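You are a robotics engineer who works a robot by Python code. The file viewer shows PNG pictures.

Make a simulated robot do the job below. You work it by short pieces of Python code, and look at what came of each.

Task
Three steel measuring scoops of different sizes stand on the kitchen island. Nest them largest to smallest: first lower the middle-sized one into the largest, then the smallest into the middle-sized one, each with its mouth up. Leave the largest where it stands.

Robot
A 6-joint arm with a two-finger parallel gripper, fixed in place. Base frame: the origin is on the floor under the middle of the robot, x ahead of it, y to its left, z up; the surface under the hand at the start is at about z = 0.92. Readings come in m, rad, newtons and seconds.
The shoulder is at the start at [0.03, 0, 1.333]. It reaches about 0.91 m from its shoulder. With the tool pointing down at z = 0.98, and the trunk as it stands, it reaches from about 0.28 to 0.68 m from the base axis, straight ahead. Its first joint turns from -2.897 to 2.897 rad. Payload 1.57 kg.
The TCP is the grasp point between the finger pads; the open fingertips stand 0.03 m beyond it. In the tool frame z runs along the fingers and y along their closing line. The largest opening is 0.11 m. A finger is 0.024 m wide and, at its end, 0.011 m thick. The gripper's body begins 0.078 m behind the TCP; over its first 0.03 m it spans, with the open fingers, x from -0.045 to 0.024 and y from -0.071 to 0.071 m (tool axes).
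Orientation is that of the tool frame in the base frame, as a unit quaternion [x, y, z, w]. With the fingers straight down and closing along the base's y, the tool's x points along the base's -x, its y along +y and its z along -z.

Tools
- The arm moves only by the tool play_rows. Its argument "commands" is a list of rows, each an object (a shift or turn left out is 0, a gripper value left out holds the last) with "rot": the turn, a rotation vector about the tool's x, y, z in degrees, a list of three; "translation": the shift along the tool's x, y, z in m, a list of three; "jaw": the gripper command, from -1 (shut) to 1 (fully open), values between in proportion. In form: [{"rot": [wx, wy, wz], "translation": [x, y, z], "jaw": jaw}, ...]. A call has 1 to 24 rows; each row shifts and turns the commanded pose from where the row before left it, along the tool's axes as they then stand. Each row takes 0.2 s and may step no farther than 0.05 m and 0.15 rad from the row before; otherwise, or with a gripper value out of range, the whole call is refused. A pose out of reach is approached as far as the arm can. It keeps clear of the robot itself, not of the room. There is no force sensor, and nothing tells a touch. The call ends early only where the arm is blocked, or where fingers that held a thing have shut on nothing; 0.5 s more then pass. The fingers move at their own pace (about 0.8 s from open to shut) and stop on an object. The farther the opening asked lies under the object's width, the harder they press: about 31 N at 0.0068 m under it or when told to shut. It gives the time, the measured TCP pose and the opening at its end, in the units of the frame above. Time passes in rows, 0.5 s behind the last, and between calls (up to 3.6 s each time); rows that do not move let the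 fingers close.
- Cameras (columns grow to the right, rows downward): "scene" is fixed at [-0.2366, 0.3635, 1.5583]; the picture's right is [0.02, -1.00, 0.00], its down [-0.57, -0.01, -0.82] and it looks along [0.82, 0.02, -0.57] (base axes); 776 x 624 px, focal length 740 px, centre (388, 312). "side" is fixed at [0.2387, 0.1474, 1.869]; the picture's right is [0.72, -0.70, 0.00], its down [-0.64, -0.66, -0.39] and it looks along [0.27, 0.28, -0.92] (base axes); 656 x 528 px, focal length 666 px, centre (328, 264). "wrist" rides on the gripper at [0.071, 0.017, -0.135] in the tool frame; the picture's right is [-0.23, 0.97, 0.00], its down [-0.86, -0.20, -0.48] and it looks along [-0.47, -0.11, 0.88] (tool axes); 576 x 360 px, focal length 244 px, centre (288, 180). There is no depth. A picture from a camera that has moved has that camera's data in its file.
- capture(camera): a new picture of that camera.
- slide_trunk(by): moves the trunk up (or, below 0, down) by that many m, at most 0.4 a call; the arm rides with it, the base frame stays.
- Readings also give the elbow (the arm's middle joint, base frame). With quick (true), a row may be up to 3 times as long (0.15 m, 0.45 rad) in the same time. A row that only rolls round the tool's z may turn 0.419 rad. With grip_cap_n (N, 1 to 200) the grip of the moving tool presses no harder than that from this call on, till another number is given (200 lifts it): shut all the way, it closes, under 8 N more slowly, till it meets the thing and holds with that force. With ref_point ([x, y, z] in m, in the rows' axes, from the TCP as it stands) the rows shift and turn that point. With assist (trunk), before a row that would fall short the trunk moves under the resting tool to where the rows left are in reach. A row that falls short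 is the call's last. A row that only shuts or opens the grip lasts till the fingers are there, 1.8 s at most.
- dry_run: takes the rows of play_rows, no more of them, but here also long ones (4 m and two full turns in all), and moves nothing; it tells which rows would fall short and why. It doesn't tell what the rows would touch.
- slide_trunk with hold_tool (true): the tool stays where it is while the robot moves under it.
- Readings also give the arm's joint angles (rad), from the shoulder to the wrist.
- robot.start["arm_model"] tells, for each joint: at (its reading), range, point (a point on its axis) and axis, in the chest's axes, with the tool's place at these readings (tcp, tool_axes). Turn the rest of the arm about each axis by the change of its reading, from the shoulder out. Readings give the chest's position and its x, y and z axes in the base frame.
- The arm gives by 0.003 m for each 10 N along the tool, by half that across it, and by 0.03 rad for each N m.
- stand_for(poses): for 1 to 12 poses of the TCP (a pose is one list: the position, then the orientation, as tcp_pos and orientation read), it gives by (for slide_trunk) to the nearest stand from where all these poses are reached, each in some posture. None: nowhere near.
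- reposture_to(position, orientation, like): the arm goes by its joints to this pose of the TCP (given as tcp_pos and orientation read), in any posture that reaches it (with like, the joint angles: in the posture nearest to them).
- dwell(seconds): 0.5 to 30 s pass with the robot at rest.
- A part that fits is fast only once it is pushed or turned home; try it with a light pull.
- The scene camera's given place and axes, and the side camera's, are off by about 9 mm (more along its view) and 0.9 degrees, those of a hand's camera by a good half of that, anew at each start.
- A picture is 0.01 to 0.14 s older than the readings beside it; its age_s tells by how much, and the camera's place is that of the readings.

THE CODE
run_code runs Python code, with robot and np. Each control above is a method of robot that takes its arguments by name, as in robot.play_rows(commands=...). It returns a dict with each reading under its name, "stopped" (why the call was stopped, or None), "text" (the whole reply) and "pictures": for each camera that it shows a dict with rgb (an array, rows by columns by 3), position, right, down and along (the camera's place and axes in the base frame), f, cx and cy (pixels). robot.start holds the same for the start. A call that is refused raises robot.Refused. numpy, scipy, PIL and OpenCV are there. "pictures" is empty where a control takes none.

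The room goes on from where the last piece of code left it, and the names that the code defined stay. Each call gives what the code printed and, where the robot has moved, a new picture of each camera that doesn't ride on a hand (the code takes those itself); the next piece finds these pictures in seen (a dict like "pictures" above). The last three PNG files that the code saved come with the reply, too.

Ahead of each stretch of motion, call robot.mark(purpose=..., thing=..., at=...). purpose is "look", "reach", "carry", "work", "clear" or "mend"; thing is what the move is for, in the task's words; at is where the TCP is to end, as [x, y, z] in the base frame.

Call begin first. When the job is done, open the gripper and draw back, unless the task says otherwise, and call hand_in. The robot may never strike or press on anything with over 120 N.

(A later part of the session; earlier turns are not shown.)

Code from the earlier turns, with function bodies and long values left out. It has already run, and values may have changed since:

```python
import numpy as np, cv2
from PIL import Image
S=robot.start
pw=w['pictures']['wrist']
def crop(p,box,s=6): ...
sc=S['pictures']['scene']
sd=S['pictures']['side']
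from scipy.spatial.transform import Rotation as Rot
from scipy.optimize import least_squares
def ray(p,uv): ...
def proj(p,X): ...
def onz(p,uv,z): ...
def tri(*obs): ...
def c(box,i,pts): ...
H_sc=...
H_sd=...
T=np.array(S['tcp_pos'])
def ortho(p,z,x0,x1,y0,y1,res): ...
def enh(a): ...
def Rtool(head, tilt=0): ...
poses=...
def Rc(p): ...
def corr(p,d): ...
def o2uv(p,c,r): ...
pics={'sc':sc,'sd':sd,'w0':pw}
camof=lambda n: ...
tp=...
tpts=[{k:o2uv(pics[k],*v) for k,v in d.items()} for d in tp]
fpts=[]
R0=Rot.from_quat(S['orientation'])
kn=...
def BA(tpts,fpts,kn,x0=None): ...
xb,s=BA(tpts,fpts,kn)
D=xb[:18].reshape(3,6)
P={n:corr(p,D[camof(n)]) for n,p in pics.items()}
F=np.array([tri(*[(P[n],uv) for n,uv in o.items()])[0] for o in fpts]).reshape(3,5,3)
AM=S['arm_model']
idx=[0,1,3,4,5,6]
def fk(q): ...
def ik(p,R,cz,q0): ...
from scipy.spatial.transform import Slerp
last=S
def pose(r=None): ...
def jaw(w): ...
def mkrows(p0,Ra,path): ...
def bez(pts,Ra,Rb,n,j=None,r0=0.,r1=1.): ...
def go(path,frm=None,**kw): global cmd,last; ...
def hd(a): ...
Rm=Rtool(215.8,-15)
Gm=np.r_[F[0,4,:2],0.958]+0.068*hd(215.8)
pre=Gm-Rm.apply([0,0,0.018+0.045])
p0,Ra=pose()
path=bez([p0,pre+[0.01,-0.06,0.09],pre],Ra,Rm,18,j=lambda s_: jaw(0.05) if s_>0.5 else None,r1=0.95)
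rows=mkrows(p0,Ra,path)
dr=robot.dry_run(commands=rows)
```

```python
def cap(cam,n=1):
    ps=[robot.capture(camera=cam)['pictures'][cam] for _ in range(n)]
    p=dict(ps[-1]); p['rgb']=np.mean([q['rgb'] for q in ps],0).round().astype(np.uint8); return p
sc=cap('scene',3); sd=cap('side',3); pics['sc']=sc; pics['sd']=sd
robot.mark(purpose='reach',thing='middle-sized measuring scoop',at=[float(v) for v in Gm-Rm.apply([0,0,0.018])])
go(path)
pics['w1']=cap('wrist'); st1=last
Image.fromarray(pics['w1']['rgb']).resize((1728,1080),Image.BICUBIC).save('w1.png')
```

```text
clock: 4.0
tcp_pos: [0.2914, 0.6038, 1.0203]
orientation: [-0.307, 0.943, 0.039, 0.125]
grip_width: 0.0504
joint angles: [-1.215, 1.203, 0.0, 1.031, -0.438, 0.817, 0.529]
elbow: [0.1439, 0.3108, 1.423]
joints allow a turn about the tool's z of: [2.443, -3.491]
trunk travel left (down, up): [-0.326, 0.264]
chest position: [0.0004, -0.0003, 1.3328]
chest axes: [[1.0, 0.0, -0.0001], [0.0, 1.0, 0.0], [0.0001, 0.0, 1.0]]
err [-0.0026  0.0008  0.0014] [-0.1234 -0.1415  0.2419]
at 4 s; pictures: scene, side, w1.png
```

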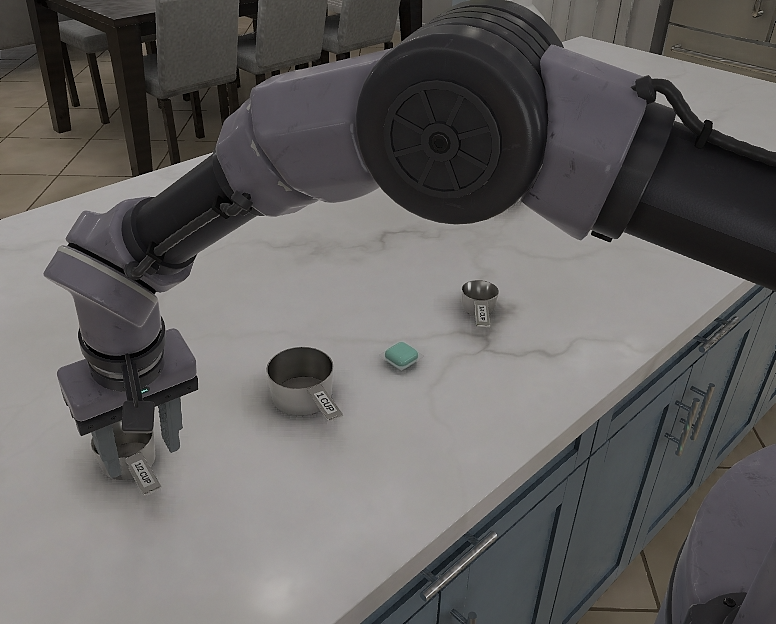

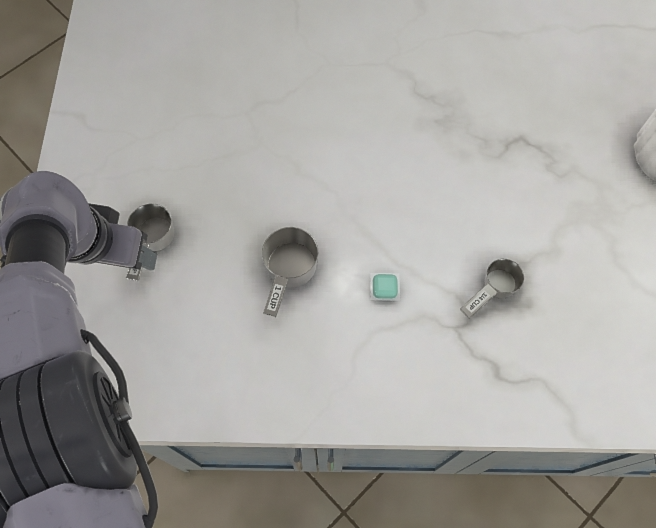

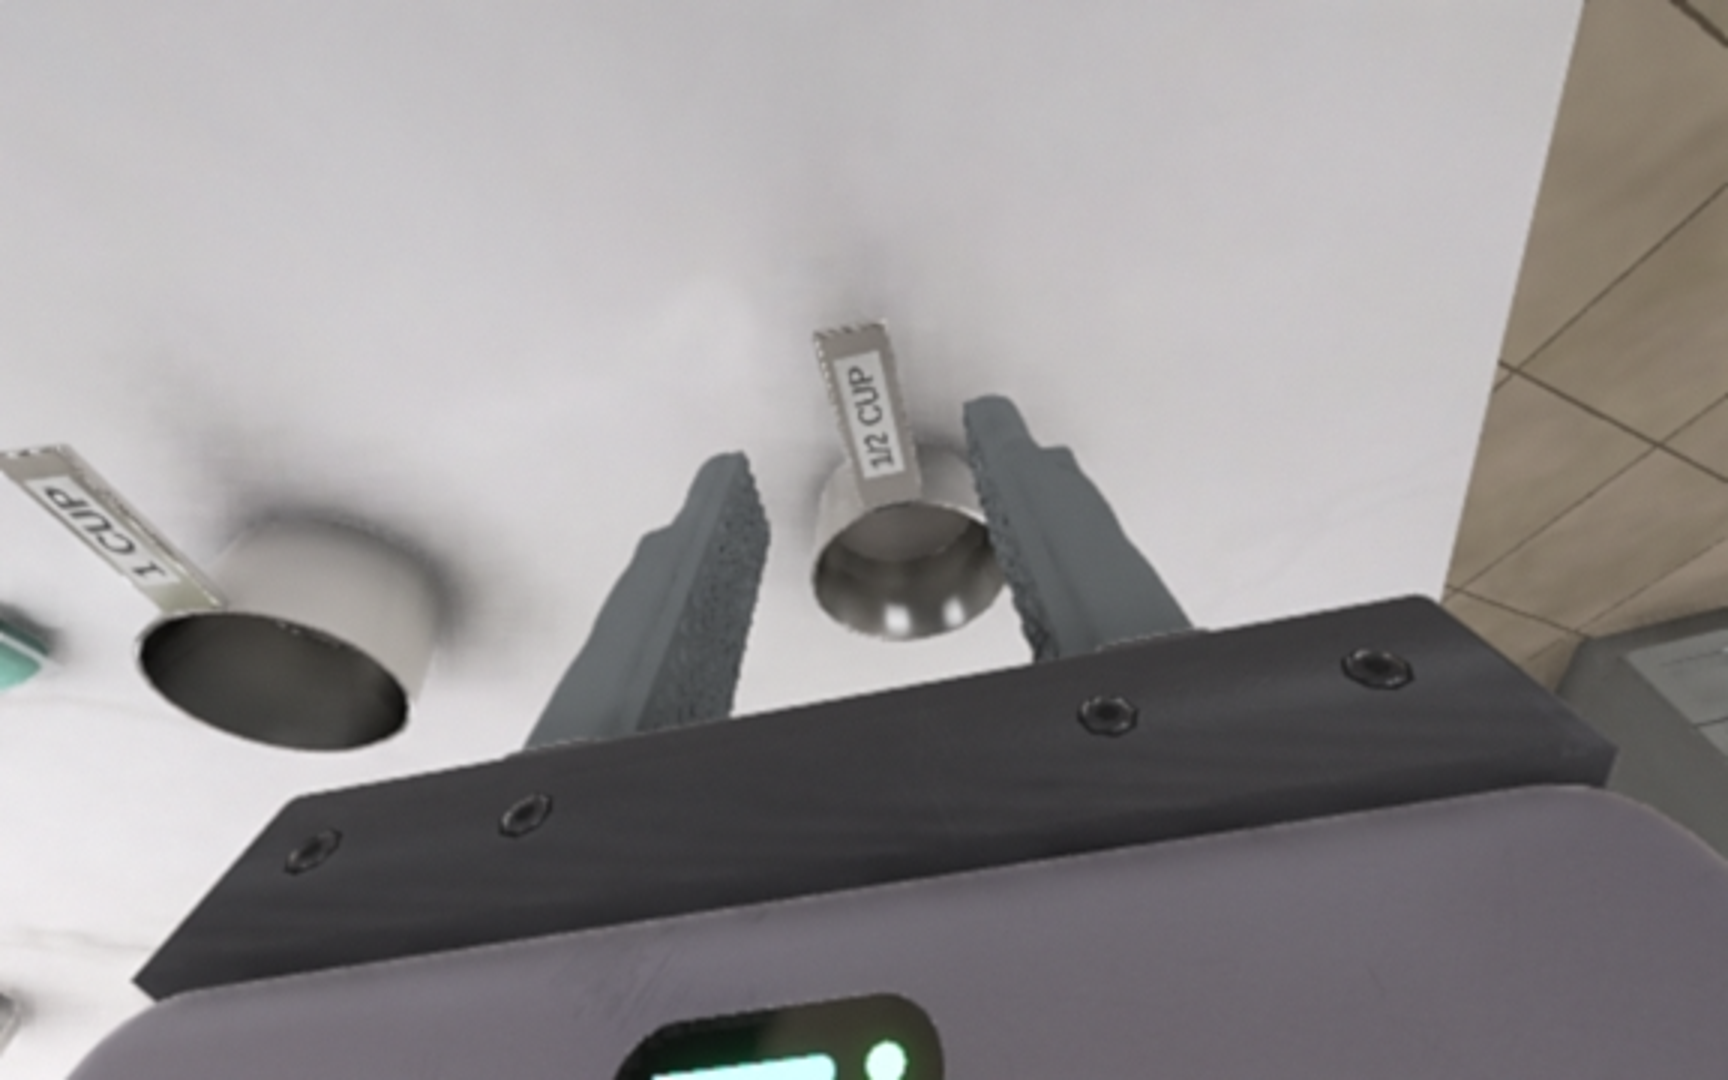

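```python
pics['sc1']=seen['scene']; pics['sd1']=seen['side']
print({a:b for a,b in pics['w1'].items() if a!='rgb'})
p1,R1=pose()
for n,st in (('w0',S),('w1',st1)):
    a,b=pose(st); print(b.inv().apply(pics[n]['position']-a), (b.inv()*Rot.from_matrix(Rc(pics[n]))).as_rotvec())
for i,uv in {0:(921,499),1:(864,510),2:(885,320),3:(813,333),5:(224,606),6:(166,615),7:(67,445)}.items(): fpts[i]['w1']=np.array(uv)/3
hw=st1['grip_width']/2
kn+= [('w1',p1+R1.apply([0.011,-hw,.03]),np.array((744,452))/3,1.5),('w1',p1+R1.apply([-0.011,-hw,.03]),np.array((771,532))/3,1.5),('w1',p1+R1.apply([0.011,hw,.03]),np.array((964,404))/3,1.5)]
xb,s=BA(tpts,fpts,kn,xb)
D=xb[:18].reshape(3,6); print(D,xb[18],s.cost,s.fun[-22:])
P={n:corr(p,D[camof(n)]) for n,p in pics.items()}
F=np.array([tri(*[(P[n],uv) for n,uv in o.items()])[0] for o in fpts]).reshape(3,5,3)
print(F)
def over(p,box,s,curves,size=None):
    im=np.array(crop(p,box,s))
    for C,col in curves:
        uv=(proj(p,C)-box[:2])*s
        cv2.polylines(im,[np.round((uv-.5)*16).astype(np.int32)],False,col,1,cv2.LINE_AA,4)
    return Image.fromarray(im)
def fingers(st):
    p,R=pose(st);h=st['grip_width']/2;o=[]
    for sg in(1,-1):
        o.append((p+R.apply([[.011,sg*h,-.03],[.011,sg*h,.03],[-.011,sg*h,.03],[-.011,sg*h,-.03]]),(255,255,0)))
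    return o
im=Image.new('RGB',(1920,960))
im.paste(over(P['sc1'],(80,385,200,505),8,fingers(st1)),(0,0)); im.paste(over(P['sd1'],(80,180,200,300),8,fingers(st1)),(960,0)); im.save('f.png')
```

```text
{'position': array([0.1982, 0.5576, 1.1319]), 'right': array([-0.3955,  0.9168,  0.0553]), 'down': array([0.6842, 0.254 , 0.6836]), 'along': array([ 0.6127,  0.3083, -0.7278]), 'f': 244.2, 'cx': 288.0, 'cy': 180.0, 'age_s': 0.035}
[ 0.0713  0.0171 -0.1358] [-0.3582 -0.4473  1.756 ]
[ 0.0701  0.0171 -0.1344] [-0.3539 -0.447   1.7581]
[[ 0.0127  0.0012 -0.005  -0.0101  0.013  -0.007 ]
 [ 0.0031  0.008  -0.0043 -0.0026  0.0031 -0.0002]
 [-0.0007  0.0016  0.0066  0.0023  0.0022 -0.0043]] 0.9175178117784316 20.458555065630904 [ 0.3184 -0.2103  0.3071 -0.9707 -0.7895  0.3072 -0.1649  0.5405  0.7397
 -0.3055 -0.5615 -0.4661 -0.5055 -0.2459  0.1249  0.6453  0.4838 -0.3898
  0.3891  0.0192 -0.6508 -0.1169]
[[[0.3247 0.6416 0.9572]
  [0.3364 0.6279 0.9548]
  [0.2773 0.6079 0.9535]
  [0.2869 0.5917 0.9556]
  [0.3575 0.6548 0.9561]]

 [[0.4361 0.4533 0.9656]
  [0.4465 0.4366 0.9648]
  [0.3849 0.4231 0.9627]
  [0.3952 0.4064 0.9622]
  [0.4768 0.4664 0.9654]]

 [[0.6601 0.231  0.9468]
  [0.6585 0.2118 0.9481]
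  [0.6    0.2328 0.9451]
  [0.5988 0.2141 0.9462]
  [0.6865 0.2207 0.9496]]]
at 4 s; pictures: f.png
```

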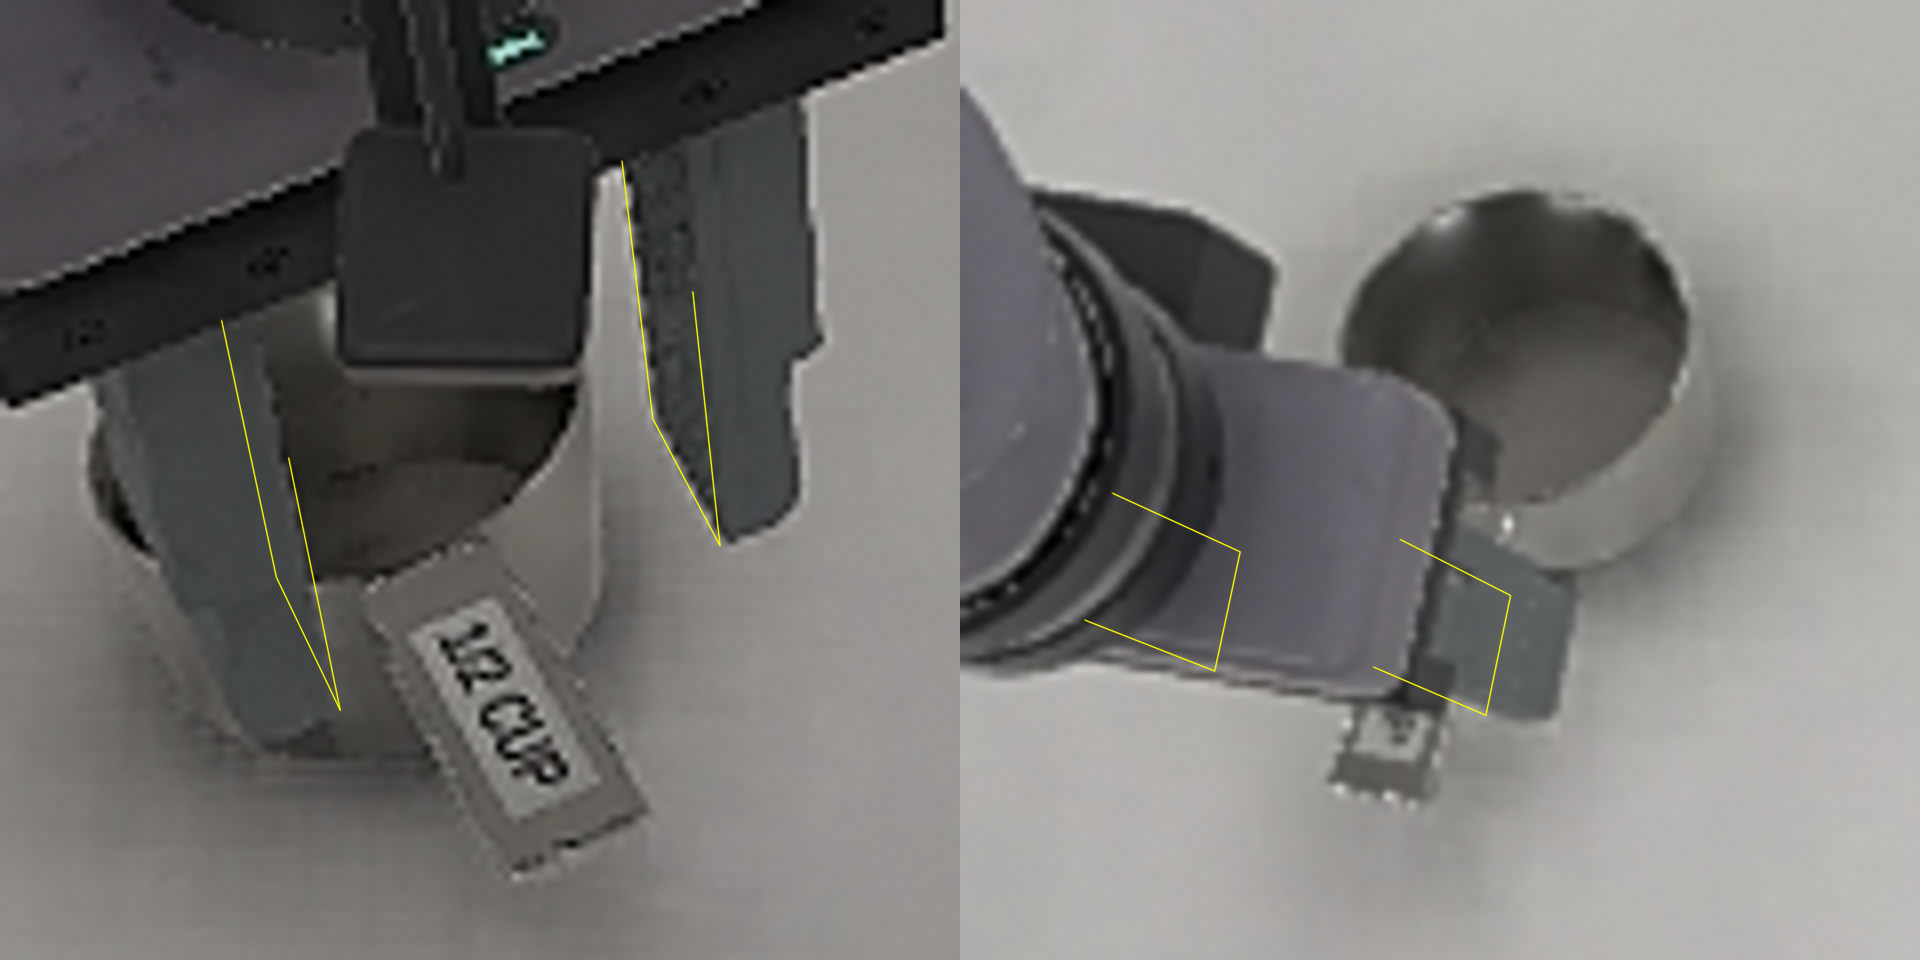

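```python
kn+=[('sc1',p1+R1.apply([0.011,-hw,.03]),(80+723/8,385+545/8),.7),('sc1',p1+R1.apply([-0.011,-hw,.03]),(80+654/8,385+420/8),.7),('sc1',p1+R1.apply([0.011,hw,.03]),(80+335/8,385+714/8),1)]
xb,s=BA(tpts,fpts,kn,xb)
D=xb[:18].reshape(3,6); zt=xb[18]; print(D,zt,s.cost)
P={n:corr(p,D[camof(n)]) for n,p in pics.items()}
F=np.array([tri(*[(P[n],uv) for n,uv in o.items()])[0] for o in fpts]).reshape(3,5,3)
th=np.linspace(0,2*np.pi,361); circ=np.c_[np.cos(th),np.sin(th),0*th]
def dist2curve(uv,C):
    a=C[:-1];d=C[1:]-a;out=[]
    for q in uv:
        t=np.clip(((q-a)*d).sum(1)/(d*d).sum(1),0,1);e=q-(a+t[:,None]*d);i=np.argmin((e*e).sum(1))
        out.append((d[i,0]*e[i,1]-d[i,1]*e[i,0])/np.linalg.norm(d[i]))
    return np.array(out)
w3=lambda pts:[np.array(q)/3 for q in pts]
rim={'m':{'sc':c((80,405),0,[(63,228),(442,160),(290,66),(180,321),(130,122),(400,250),(400,95),(90,287)]),'sd':c((100,190),0,[(162,210),(431,185),(305,81),(205,123),(395,113),(385,280),(188,284)]),'w1':w3([(811,580),(900,641),(910,500),(835,533),(840,626),(975,620),(970,511)])},
'l':{'sc':c((255,335),1,[(667,205),(1071,185),(880,66),(850,326),(740,105),(1010,100),(720,290),(1040,265)]),'sd':c((240,220),1,[(731,200),(1068,195),(900,40),(900,349),(785,82),(1020,88),(1020,302),(775,300)]),'w1':w3([(136,655),(410,712),(330,751),(230,609),(200,722),(340,640),(390,675),(265,744)])},
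's':{'sc':c((430,255),2,[(1388,205),(1614,218),(1495,147),(1505,276),(1420,165),(1585,173),(1420,252),(1585,257)]),'sd':c((440,240),2,[(1480,205),(1705,225),(1585,109),(1600,317),(1515,135),(1670,148),(1675,290)])}}
floor={'m':{'sc':c((80,405),0,[(165,298),(230,250),(310,228),(385,232)]),'sd':c((100,190),0,[(222,230),(265,183),(330,165),(400,190)]),'w1':w3([(850,545),(895,562),(945,549)])},
'l':{'sc':c((255,335),1,[(760,295),(810,263),(885,249),(950,257),(995,277)]),'sd':c((240,220),1,[(770,260),(800,190),(850,150),(910,138),(985,157),(1040,225)])},
's':{'sd':c((440,240),2,[(1495,205),(1550,178),(1610,195),(1645,240),(1650,290)])}}
base={'m':{'sc':c((80,405),0,[(160,420),(230,447),(440,350)]),'sd':c((100,190),0,[(320,368),(390,345),(435,295)]),'w1':w3([(830,477),(940,447)])},
'l':{'sc':c((255,335),1,[(725,430),(790,473),(870,484),(950,468)]),'sd':c((240,220),1,[(920,405),(990,383),(1040,335)]),'w1':w3([(255,527),(310,521),(380,543),(430,590)])},
's':{'sc':c((430,255),2,[(1410,325),(1445,355),(1580,345)]),'sd':c((440,240),2,[(1470,250),(1570,350),(1620,335)])}}
M={}
for i,k in enumerate('mls'):
    def res(x):
        r=[]
        for n,uv in rim[k].items(): r.append(dist2curve(uv,proj(P[n],x[:3]+x[3]*circ)))
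        for n,uv in floor[k].items(): r.append(.6*dist2curve(uv,proj(P[n],np.r_[x[:2],x[4]+.0012]+(x[5]-.001)*circ)))
        for n,uv in base[k].items(): r.append(.5*dist2curve(uv,proj(P[n],np.r_[x[:2],x[4]]+x[5]*circ)))
        return np.concatenate(r)
    s_=least_squares(res,np.r_[F[i,4],.035,.92,.03],x_scale=.01); x=s_.x
    d=F[i,2:4].mean(0)-x[:3]
    M[k]=dict(c=x[:3],r=x[3],h=x[2]-x[4],rb=x[5],head=np.degrees(np.arctan2(d[1],d[0]))%360,L=np.linalg.norm(d[:2]))
    print(k,x,M[k],np.std(s_.fun))
print(F)
def scoop(k,cc=None,R=None,col=(255,0,0)):
    m=M[k]; cc=m['c'] if cc is None else cc; R=Rot.from_euler('z',m['head'],degrees=True) if R is None else R
    w=.0095
    return [(cc+R.apply(m['r']*circ),col),(cc+R.apply(m['rb']*circ-[0,0,m['h']]),(0,200,255)),(cc+R.apply([[m['r'],w,0],[m['L'],w,0],[m['L'],-w,0],[m['r'],-w,0]]),col)]
im=Image.new('RGB',(1800,1200))
for i,b in enumerate([(80,405,180,505),(255,335,355,435),(430,255,530,355)]): im.paste(over(P['sc'],b,6,scoop('mls'[i])),(600*i,0))
for i,b in enumerate([(100,190,200,290),(240,220,340,320),(440,240,540,340)]): im.paste(over(P['sd'],b,6,scoop('mls'[i])),(600*i,600))
im.save('fit.png')
over(P['w1'],(0,80,400,280),4,scoop('m')+scoop('l')+fingers(st1)).save('fitw.png')
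```

```text
[[ 0.0125  0.0011 -0.005  -0.0101  0.0132 -0.0069]
 [ 0.003   0.0078 -0.0045 -0.0028  0.0032 -0.0002]
 [-0.0006  0.0016  0.0066  0.0023  0.0022 -0.0044]] 0.9175497943882881 20.91329737459555
m [0.3575 0.6546 0.9568 0.034  0.9186 0.0295] {'c': array([0.3575, 0.6546, 0.9568]), 'r': np.float64(0.03401471494957695), 'h': np.float64(0.038198684861850185), 'rb': np.float64(0.029522779972352697), 'head': np.float64(215.9732373155771), 'L': np.float64(0.09320334518729845)} 0.32837450745442476
l [0.4767 0.4658 0.9663 0.0415 0.9194 0.0371] {'c': array([0.4767, 0.4658, 0.9663]), 'r': np.float64(0.04151943386158631), 'h': np.float64(0.046954278533399285), 'rb': np.float64(0.03708872006036593), 'head': np.float64(210.46141970842942), 'L': np.float64(0.1006213237309777)} 0.5085437701878959
s [0.6864 0.2205 0.9499 0.0279 0.9181 0.0234] {'c': array([0.6864, 0.2205, 0.9499]), 'r': np.float64(0.027939947635799066), 'h': np.float64(0.03176321454719977), 'rb': np.float64(0.023430890276716125), 'head': np.float64(178.06393088386676), 'L': np.float64(0.08699188047161403)} 0.3059718402070958
[[[0.3247 0.6416 0.9573]
  [0.3364 0.6279 0.9549]
  [0.2773 0.6079 0.9537]
  [0.2869 0.5917 0.9557]
  [0.3575 0.6548 0.9562]]

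 [[0.4361 0.4534 0.9657]
  [0.4465 0.4367 0.9649]
  [0.3849 0.4231 0.9628]
  [0.3951 0.4064 0.9622]
  [0.4768 0.4664 0.9655]]

 [[0.6601 0.231  0.9468]
  [0.6585 0.2118 0.9481]
  [0.6    0.2328 0.9451]
  [0.5988 0.2141 0.9462]
  [0.6865 0.2207 0.9496]]]
at 4 s; pictures: fit.png, fitw.png
```

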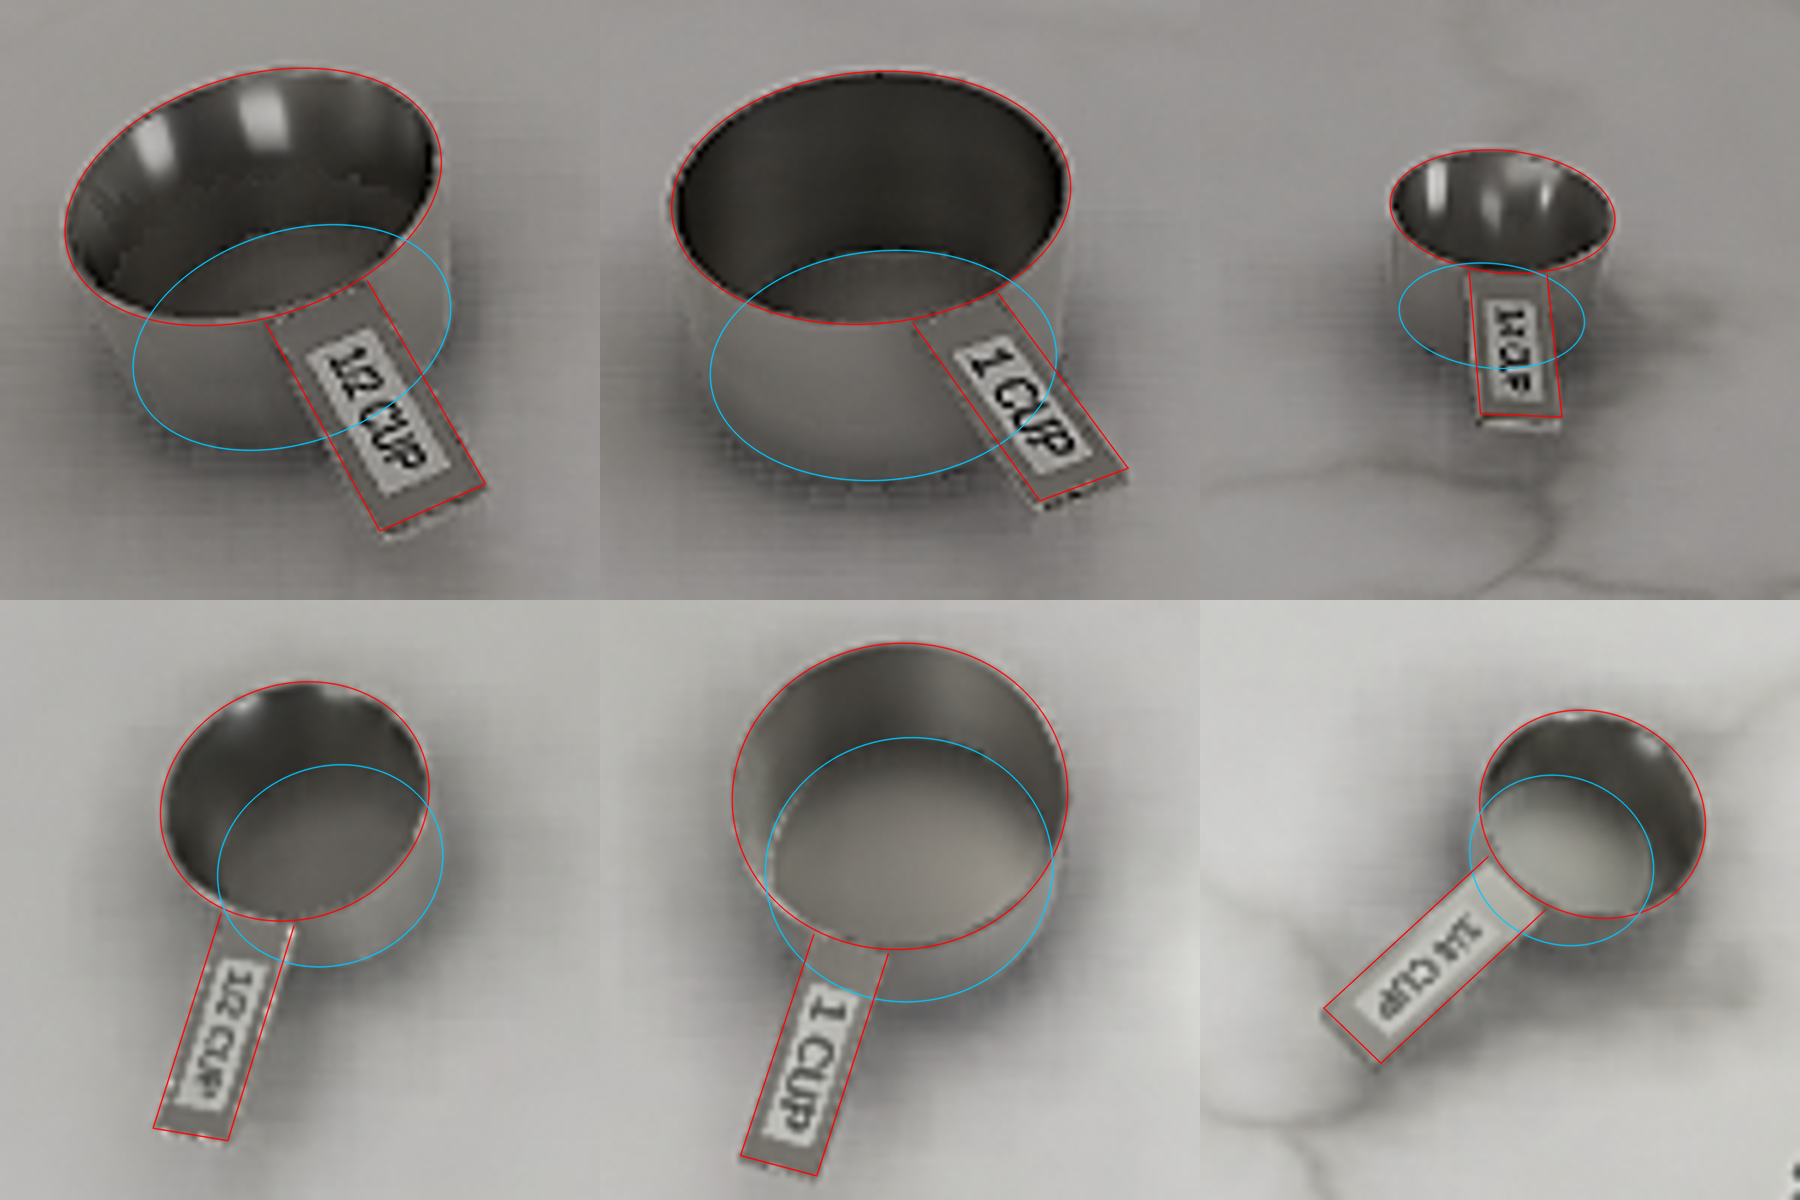

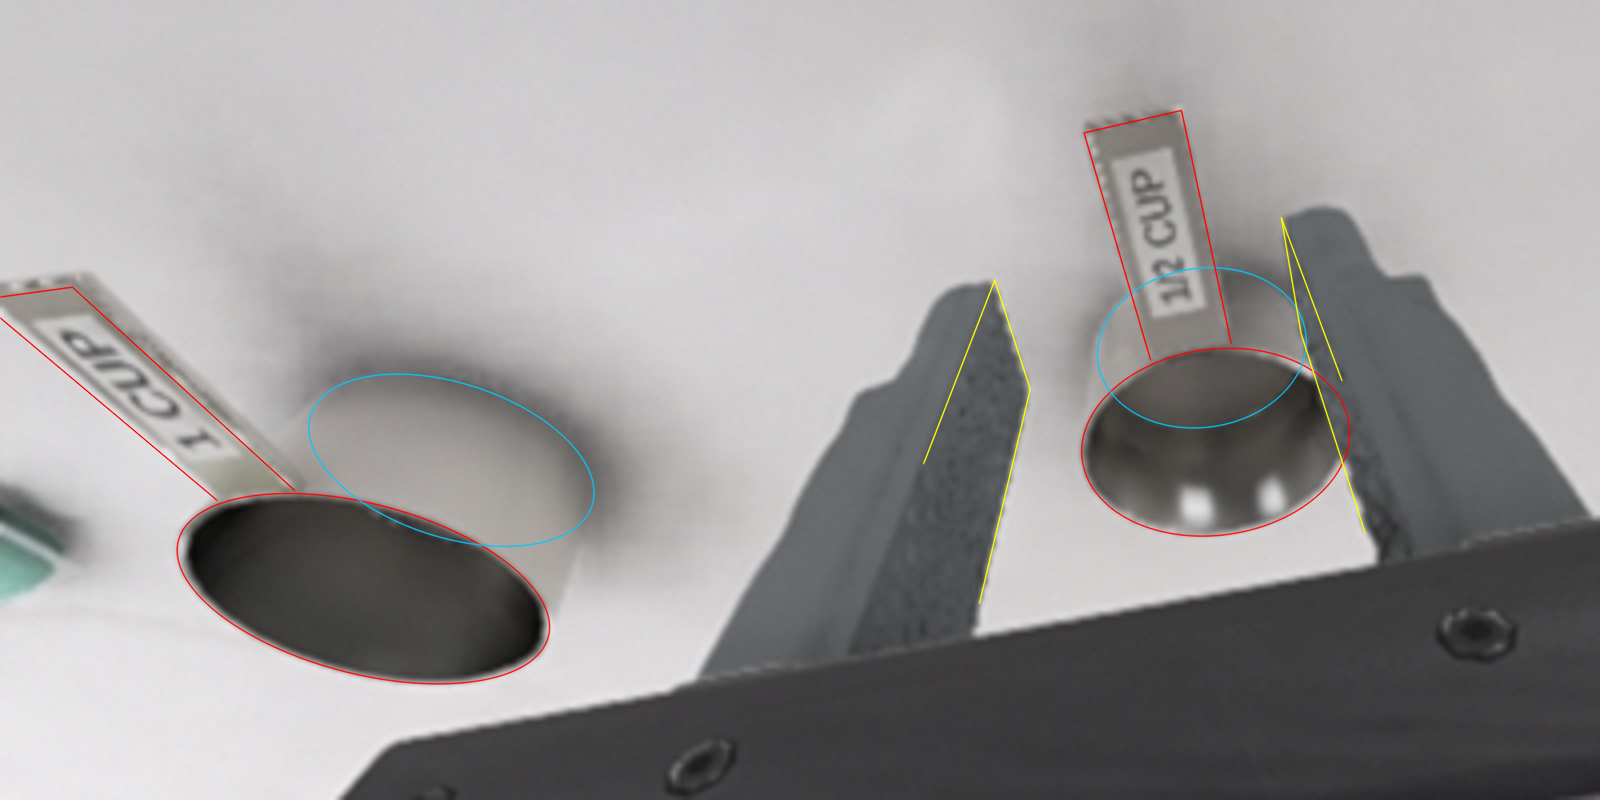

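```python
Rm=Rtool(216,-15)
Gm=M['m']['c']+0.067*hd(216)-[0,0,0.0015]
tg=Gm-Rm.apply([0,0,0.017])
p0,Ra=pose()
path=bez([p0,tg],Ra,Rm,5,j=lambda s_: jaw(0.036) if s_>0.5 else None)
path+=[(tg,Rm,None),(tg,Rm,-1)]
robot.mark(purpose='reach',thing='middle-sized measuring scoop',at=[float(v) for v in tg])
go(path)
pics['w2']=cap('wrist'); st2=last
pc=corr(pics['w2'],D[2])
over(pc,(0,60,400,280),4,scoop('m')+scoop('l')+fingers(st2)).save('w2.png')
```

```text
clock: 6.0
tcp_pos: [0.3004, 0.6119, 0.9734]
orientation: [-0.305, 0.943, 0.042, 0.123]
grip_width: 0.0193
joint angles: [-1.204, 1.351, 0.0, 0.876, -0.429, 0.82, 0.513]
elbow: [0.153, 0.3226, 1.3736]
joints allow a turn about the tool's z of: [2.443, -3.491]
trunk travel left (down, up): [-0.326, 0.264]
chest position: [0.0003, -0.0004, 1.3328]
chest axes: [[1.0, 0.0, 0.0], [0.0, 1.0, 0.0], [0.0, 0.0, 1.0]]
err [ 0.0006 -0.0007  0.0017] [ 0.1592  0.189  -0.1223]
at 6 s; pictures: scene, side, w2.png
```

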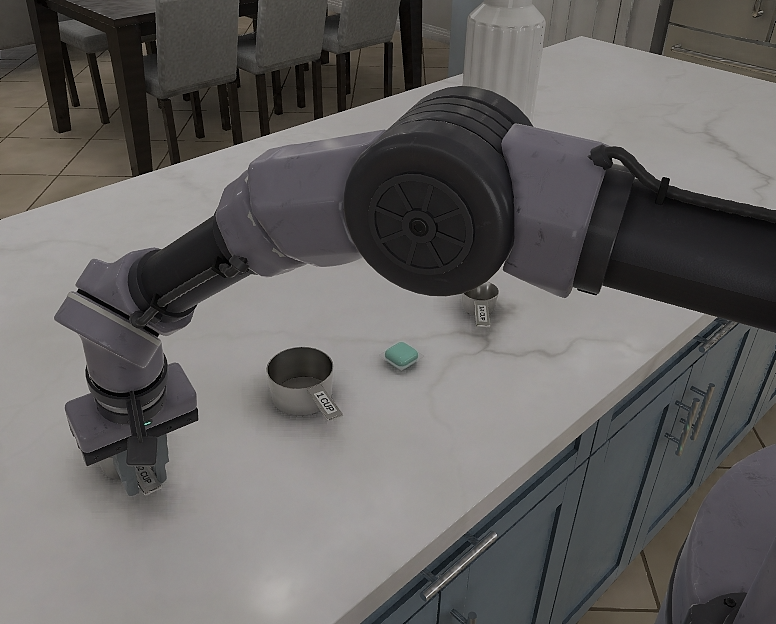

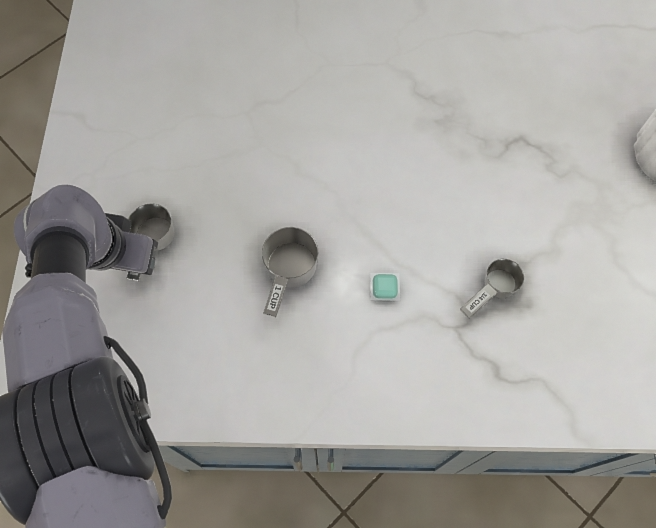

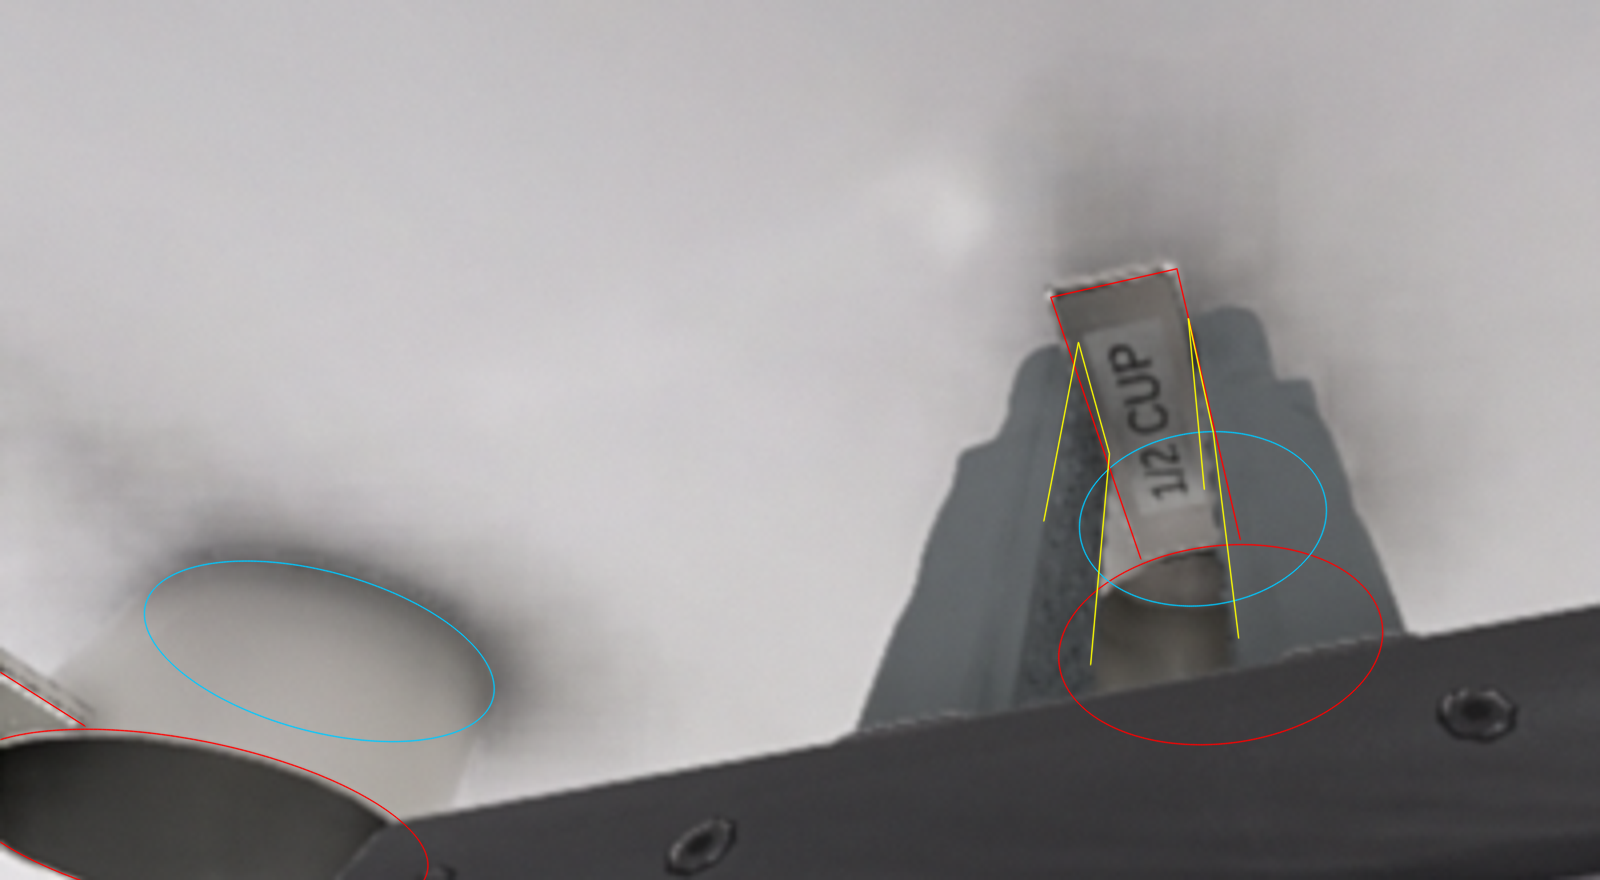

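```python
def Rs(head,pitch=0,roll=0): return Rot.from_euler('ZYX',[head,-pitch,roll],degrees=True)
p2,R2=pose()
held=dict(c=R2.inv().apply(M['m']['c']-p2),R=R2.inv()*Rs(M['m']['head']))
print(held['c'],held['R'].as_matrix())
def tcp_for(cc,R):
    Rt=R*held['R'].inv(); return cc-Rt.apply(held['c']),Rt
def held_pose(st=None):
    p,R=pose(st); return p+R.apply(held['c']),R*held['R']
cL=M['l']['c']
mid,Rmid=tcp_for(M['m']['c']+0.25*(cL-M['m']['c'])*[1,1,0]+[0,0,0.075],Rs(226))
path=bez([p2,p2+[0,0,0.06],mid],R2,Rmid,6,r0=0.3)
robot.mark(purpose='carry',thing='middle-sized measuring scoop into the largest',at=[float(v) for v in tcp_for(cL-[0,0,.003],Rs(259,8))[0]])
go(path)
pics['w3']=cap('wrist'); st3=last
pc=corr(pics['w3'],D[2])
over(pc,(0,60,400,280),4,scoop('m',*held_pose())+scoop('l')).save('w3.png')
```

```text
[-0.0646  0.001   0.0344] [[ 0.9662 -0.0027 -0.2578]
 [-0.0017 -1.      0.0042]
 [-0.2578 -0.0036 -0.9662]]
clock: 7.5
tcp_pos: [0.3394, 0.5558, 1.0451]
orientation: [-0.387, 0.913, 0.054, 0.12]
grip_width: 0.0193
joint angles: [-1.089, 1.059, 0.0, 1.26, -0.298, 0.66, 0.216]
elbow: [0.177, 0.2801, 1.4702]
joints allow a turn about the tool's z of: [2.793, -3.142]
trunk travel left (down, up): [-0.326, 0.264]
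chest position: [0.0004, -0.0006, 1.3328]
chest axes: [[1.0, 0.0001, -0.0001], [-0.0001, 1.0, 0.0002], [0.0001, -0.0002, 1.0]]
err [ 0.0009  0.0004 -0.0033] [ 0.1863 -0.0579  0.0803]
at 8 s; pictures: scene, side, w3.png
```

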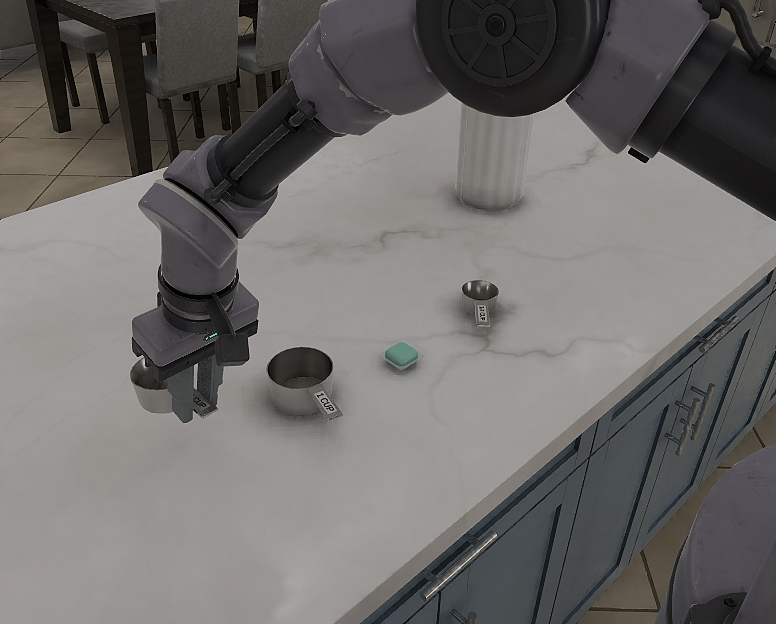

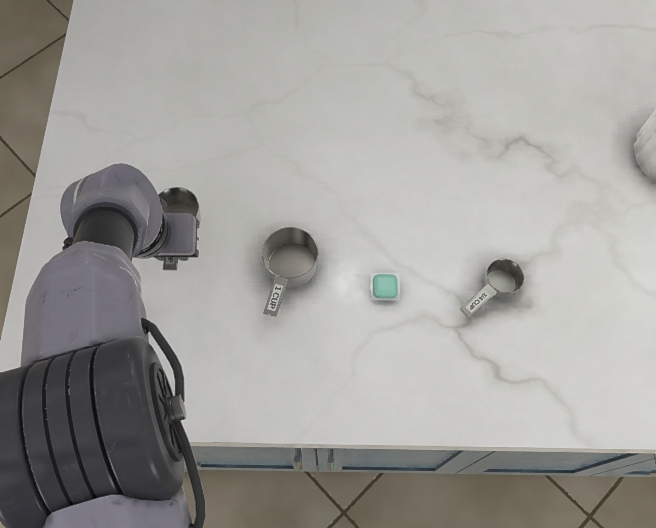

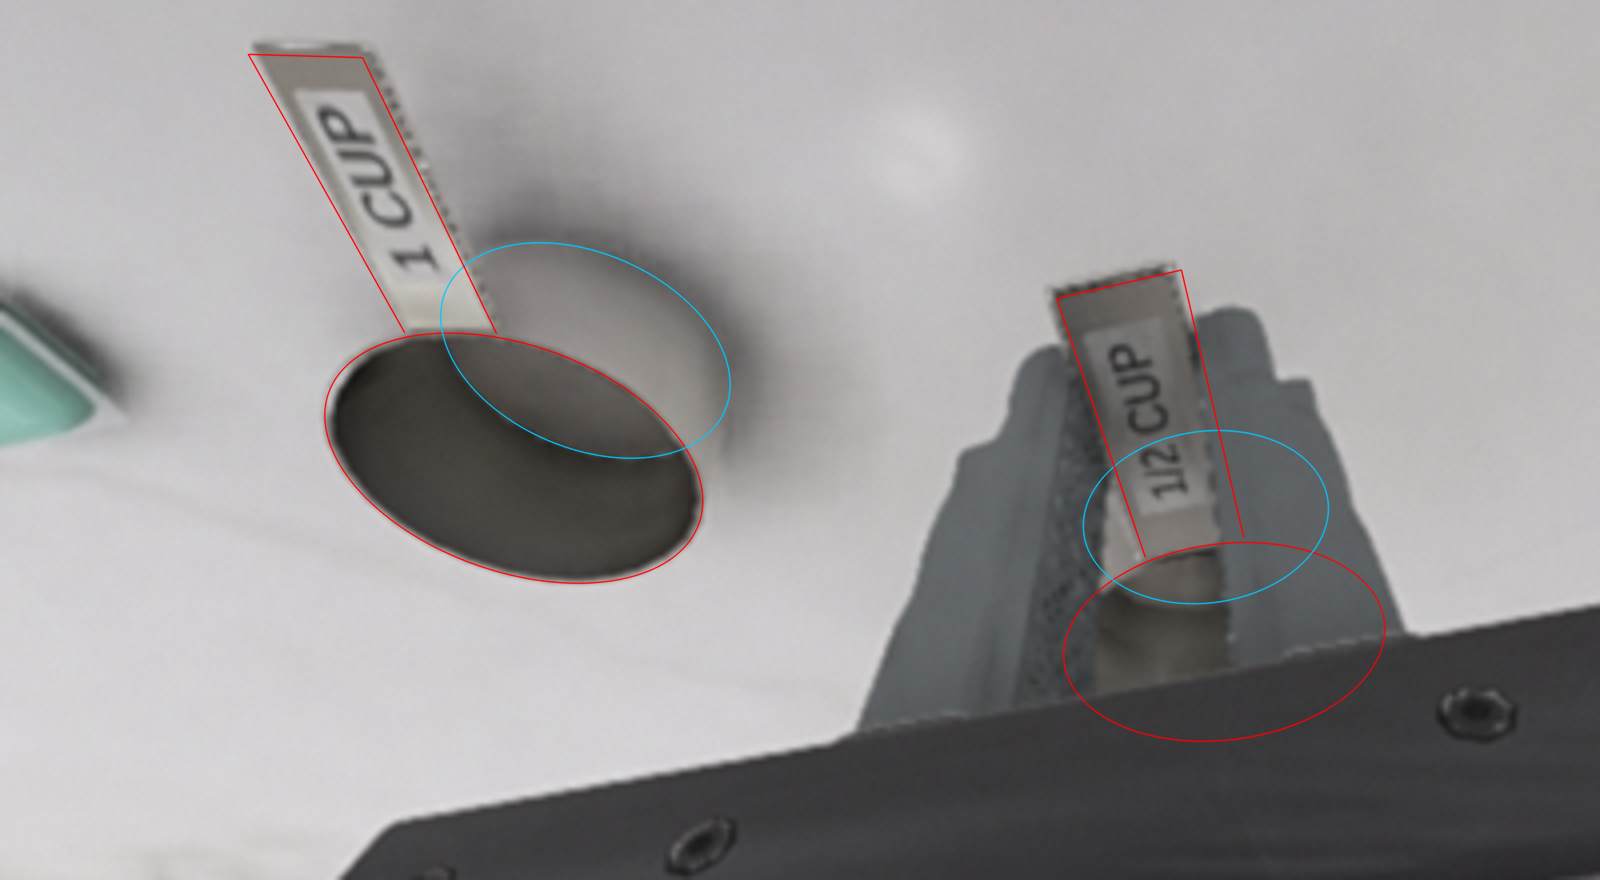

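```python
held['c'][1]=0.0002; held['c'][2]-=0.0005
Rfin=Rs(259,7.5); cfin=np.r_[cL[:2],0.9647]-0.002*hd(259)
hov,Rh=tcp_for(cfin+[0,0,0.052],Rfin)
p0,Ra=pose()
path=bez([p0,(p0+hov)/2+[0,0,0.015],hov+[0,0,0.025],hov],Ra,Rh,9,r1=0.92)
print(robot.dry_run(commands=mkrows(p0,Ra,path))['text'])
go(path)
pics['w4']=cap('wrist'); st4=last
pc=corr(pics['w4'],D[2])
over(pc,(130,60,450,260),5,scoop('m',*held_pose(),col=(0,255,0))+scoop('l')).save('w4.png')
im=Image.new('RGB',(1920,960))
im.paste(over(corr(cap('scene'),D[0]),(245,305,365,425),8,scoop('m',*held_pose(),col=(0,255,0))+scoop('l')),(0,0)); im.paste(over(corr(cap('side'),D[1]),(230,200,350,320),8,scoop('m',*held_pose(),col=(0,255,0))+scoop('l')),(960,0)); im.save('f.png')
```

```text
every row is in reach
clock: 9.6
tcp_pos: [0.4645, 0.3994, 1.0442]
orientation: [-0.633, 0.772, 0.04, 0.048]
grip_width: 0.0193
joint angles: [-0.716, 1.026, 0.0, 1.311, -0.098, 0.826, -0.96]
elbow: [0.2683, 0.2045, 1.4812]
joints allow a turn about the tool's z of: [3.84, -1.92]
trunk travel left (down, up): [-0.326, 0.264]
chest position: [0.0003, -0.0005, 1.3328]
chest axes: [[1.0, 0.0, 0.0], [0.0, 1.0, 0.0001], [0.0, -0.0001, 1.0]]
err [ 0.0003 -0.0012  0.0022] [-0.3056 -0.1112 -0.1697]
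at 10 s; pictures: scene, side, w4.png, f.png
```

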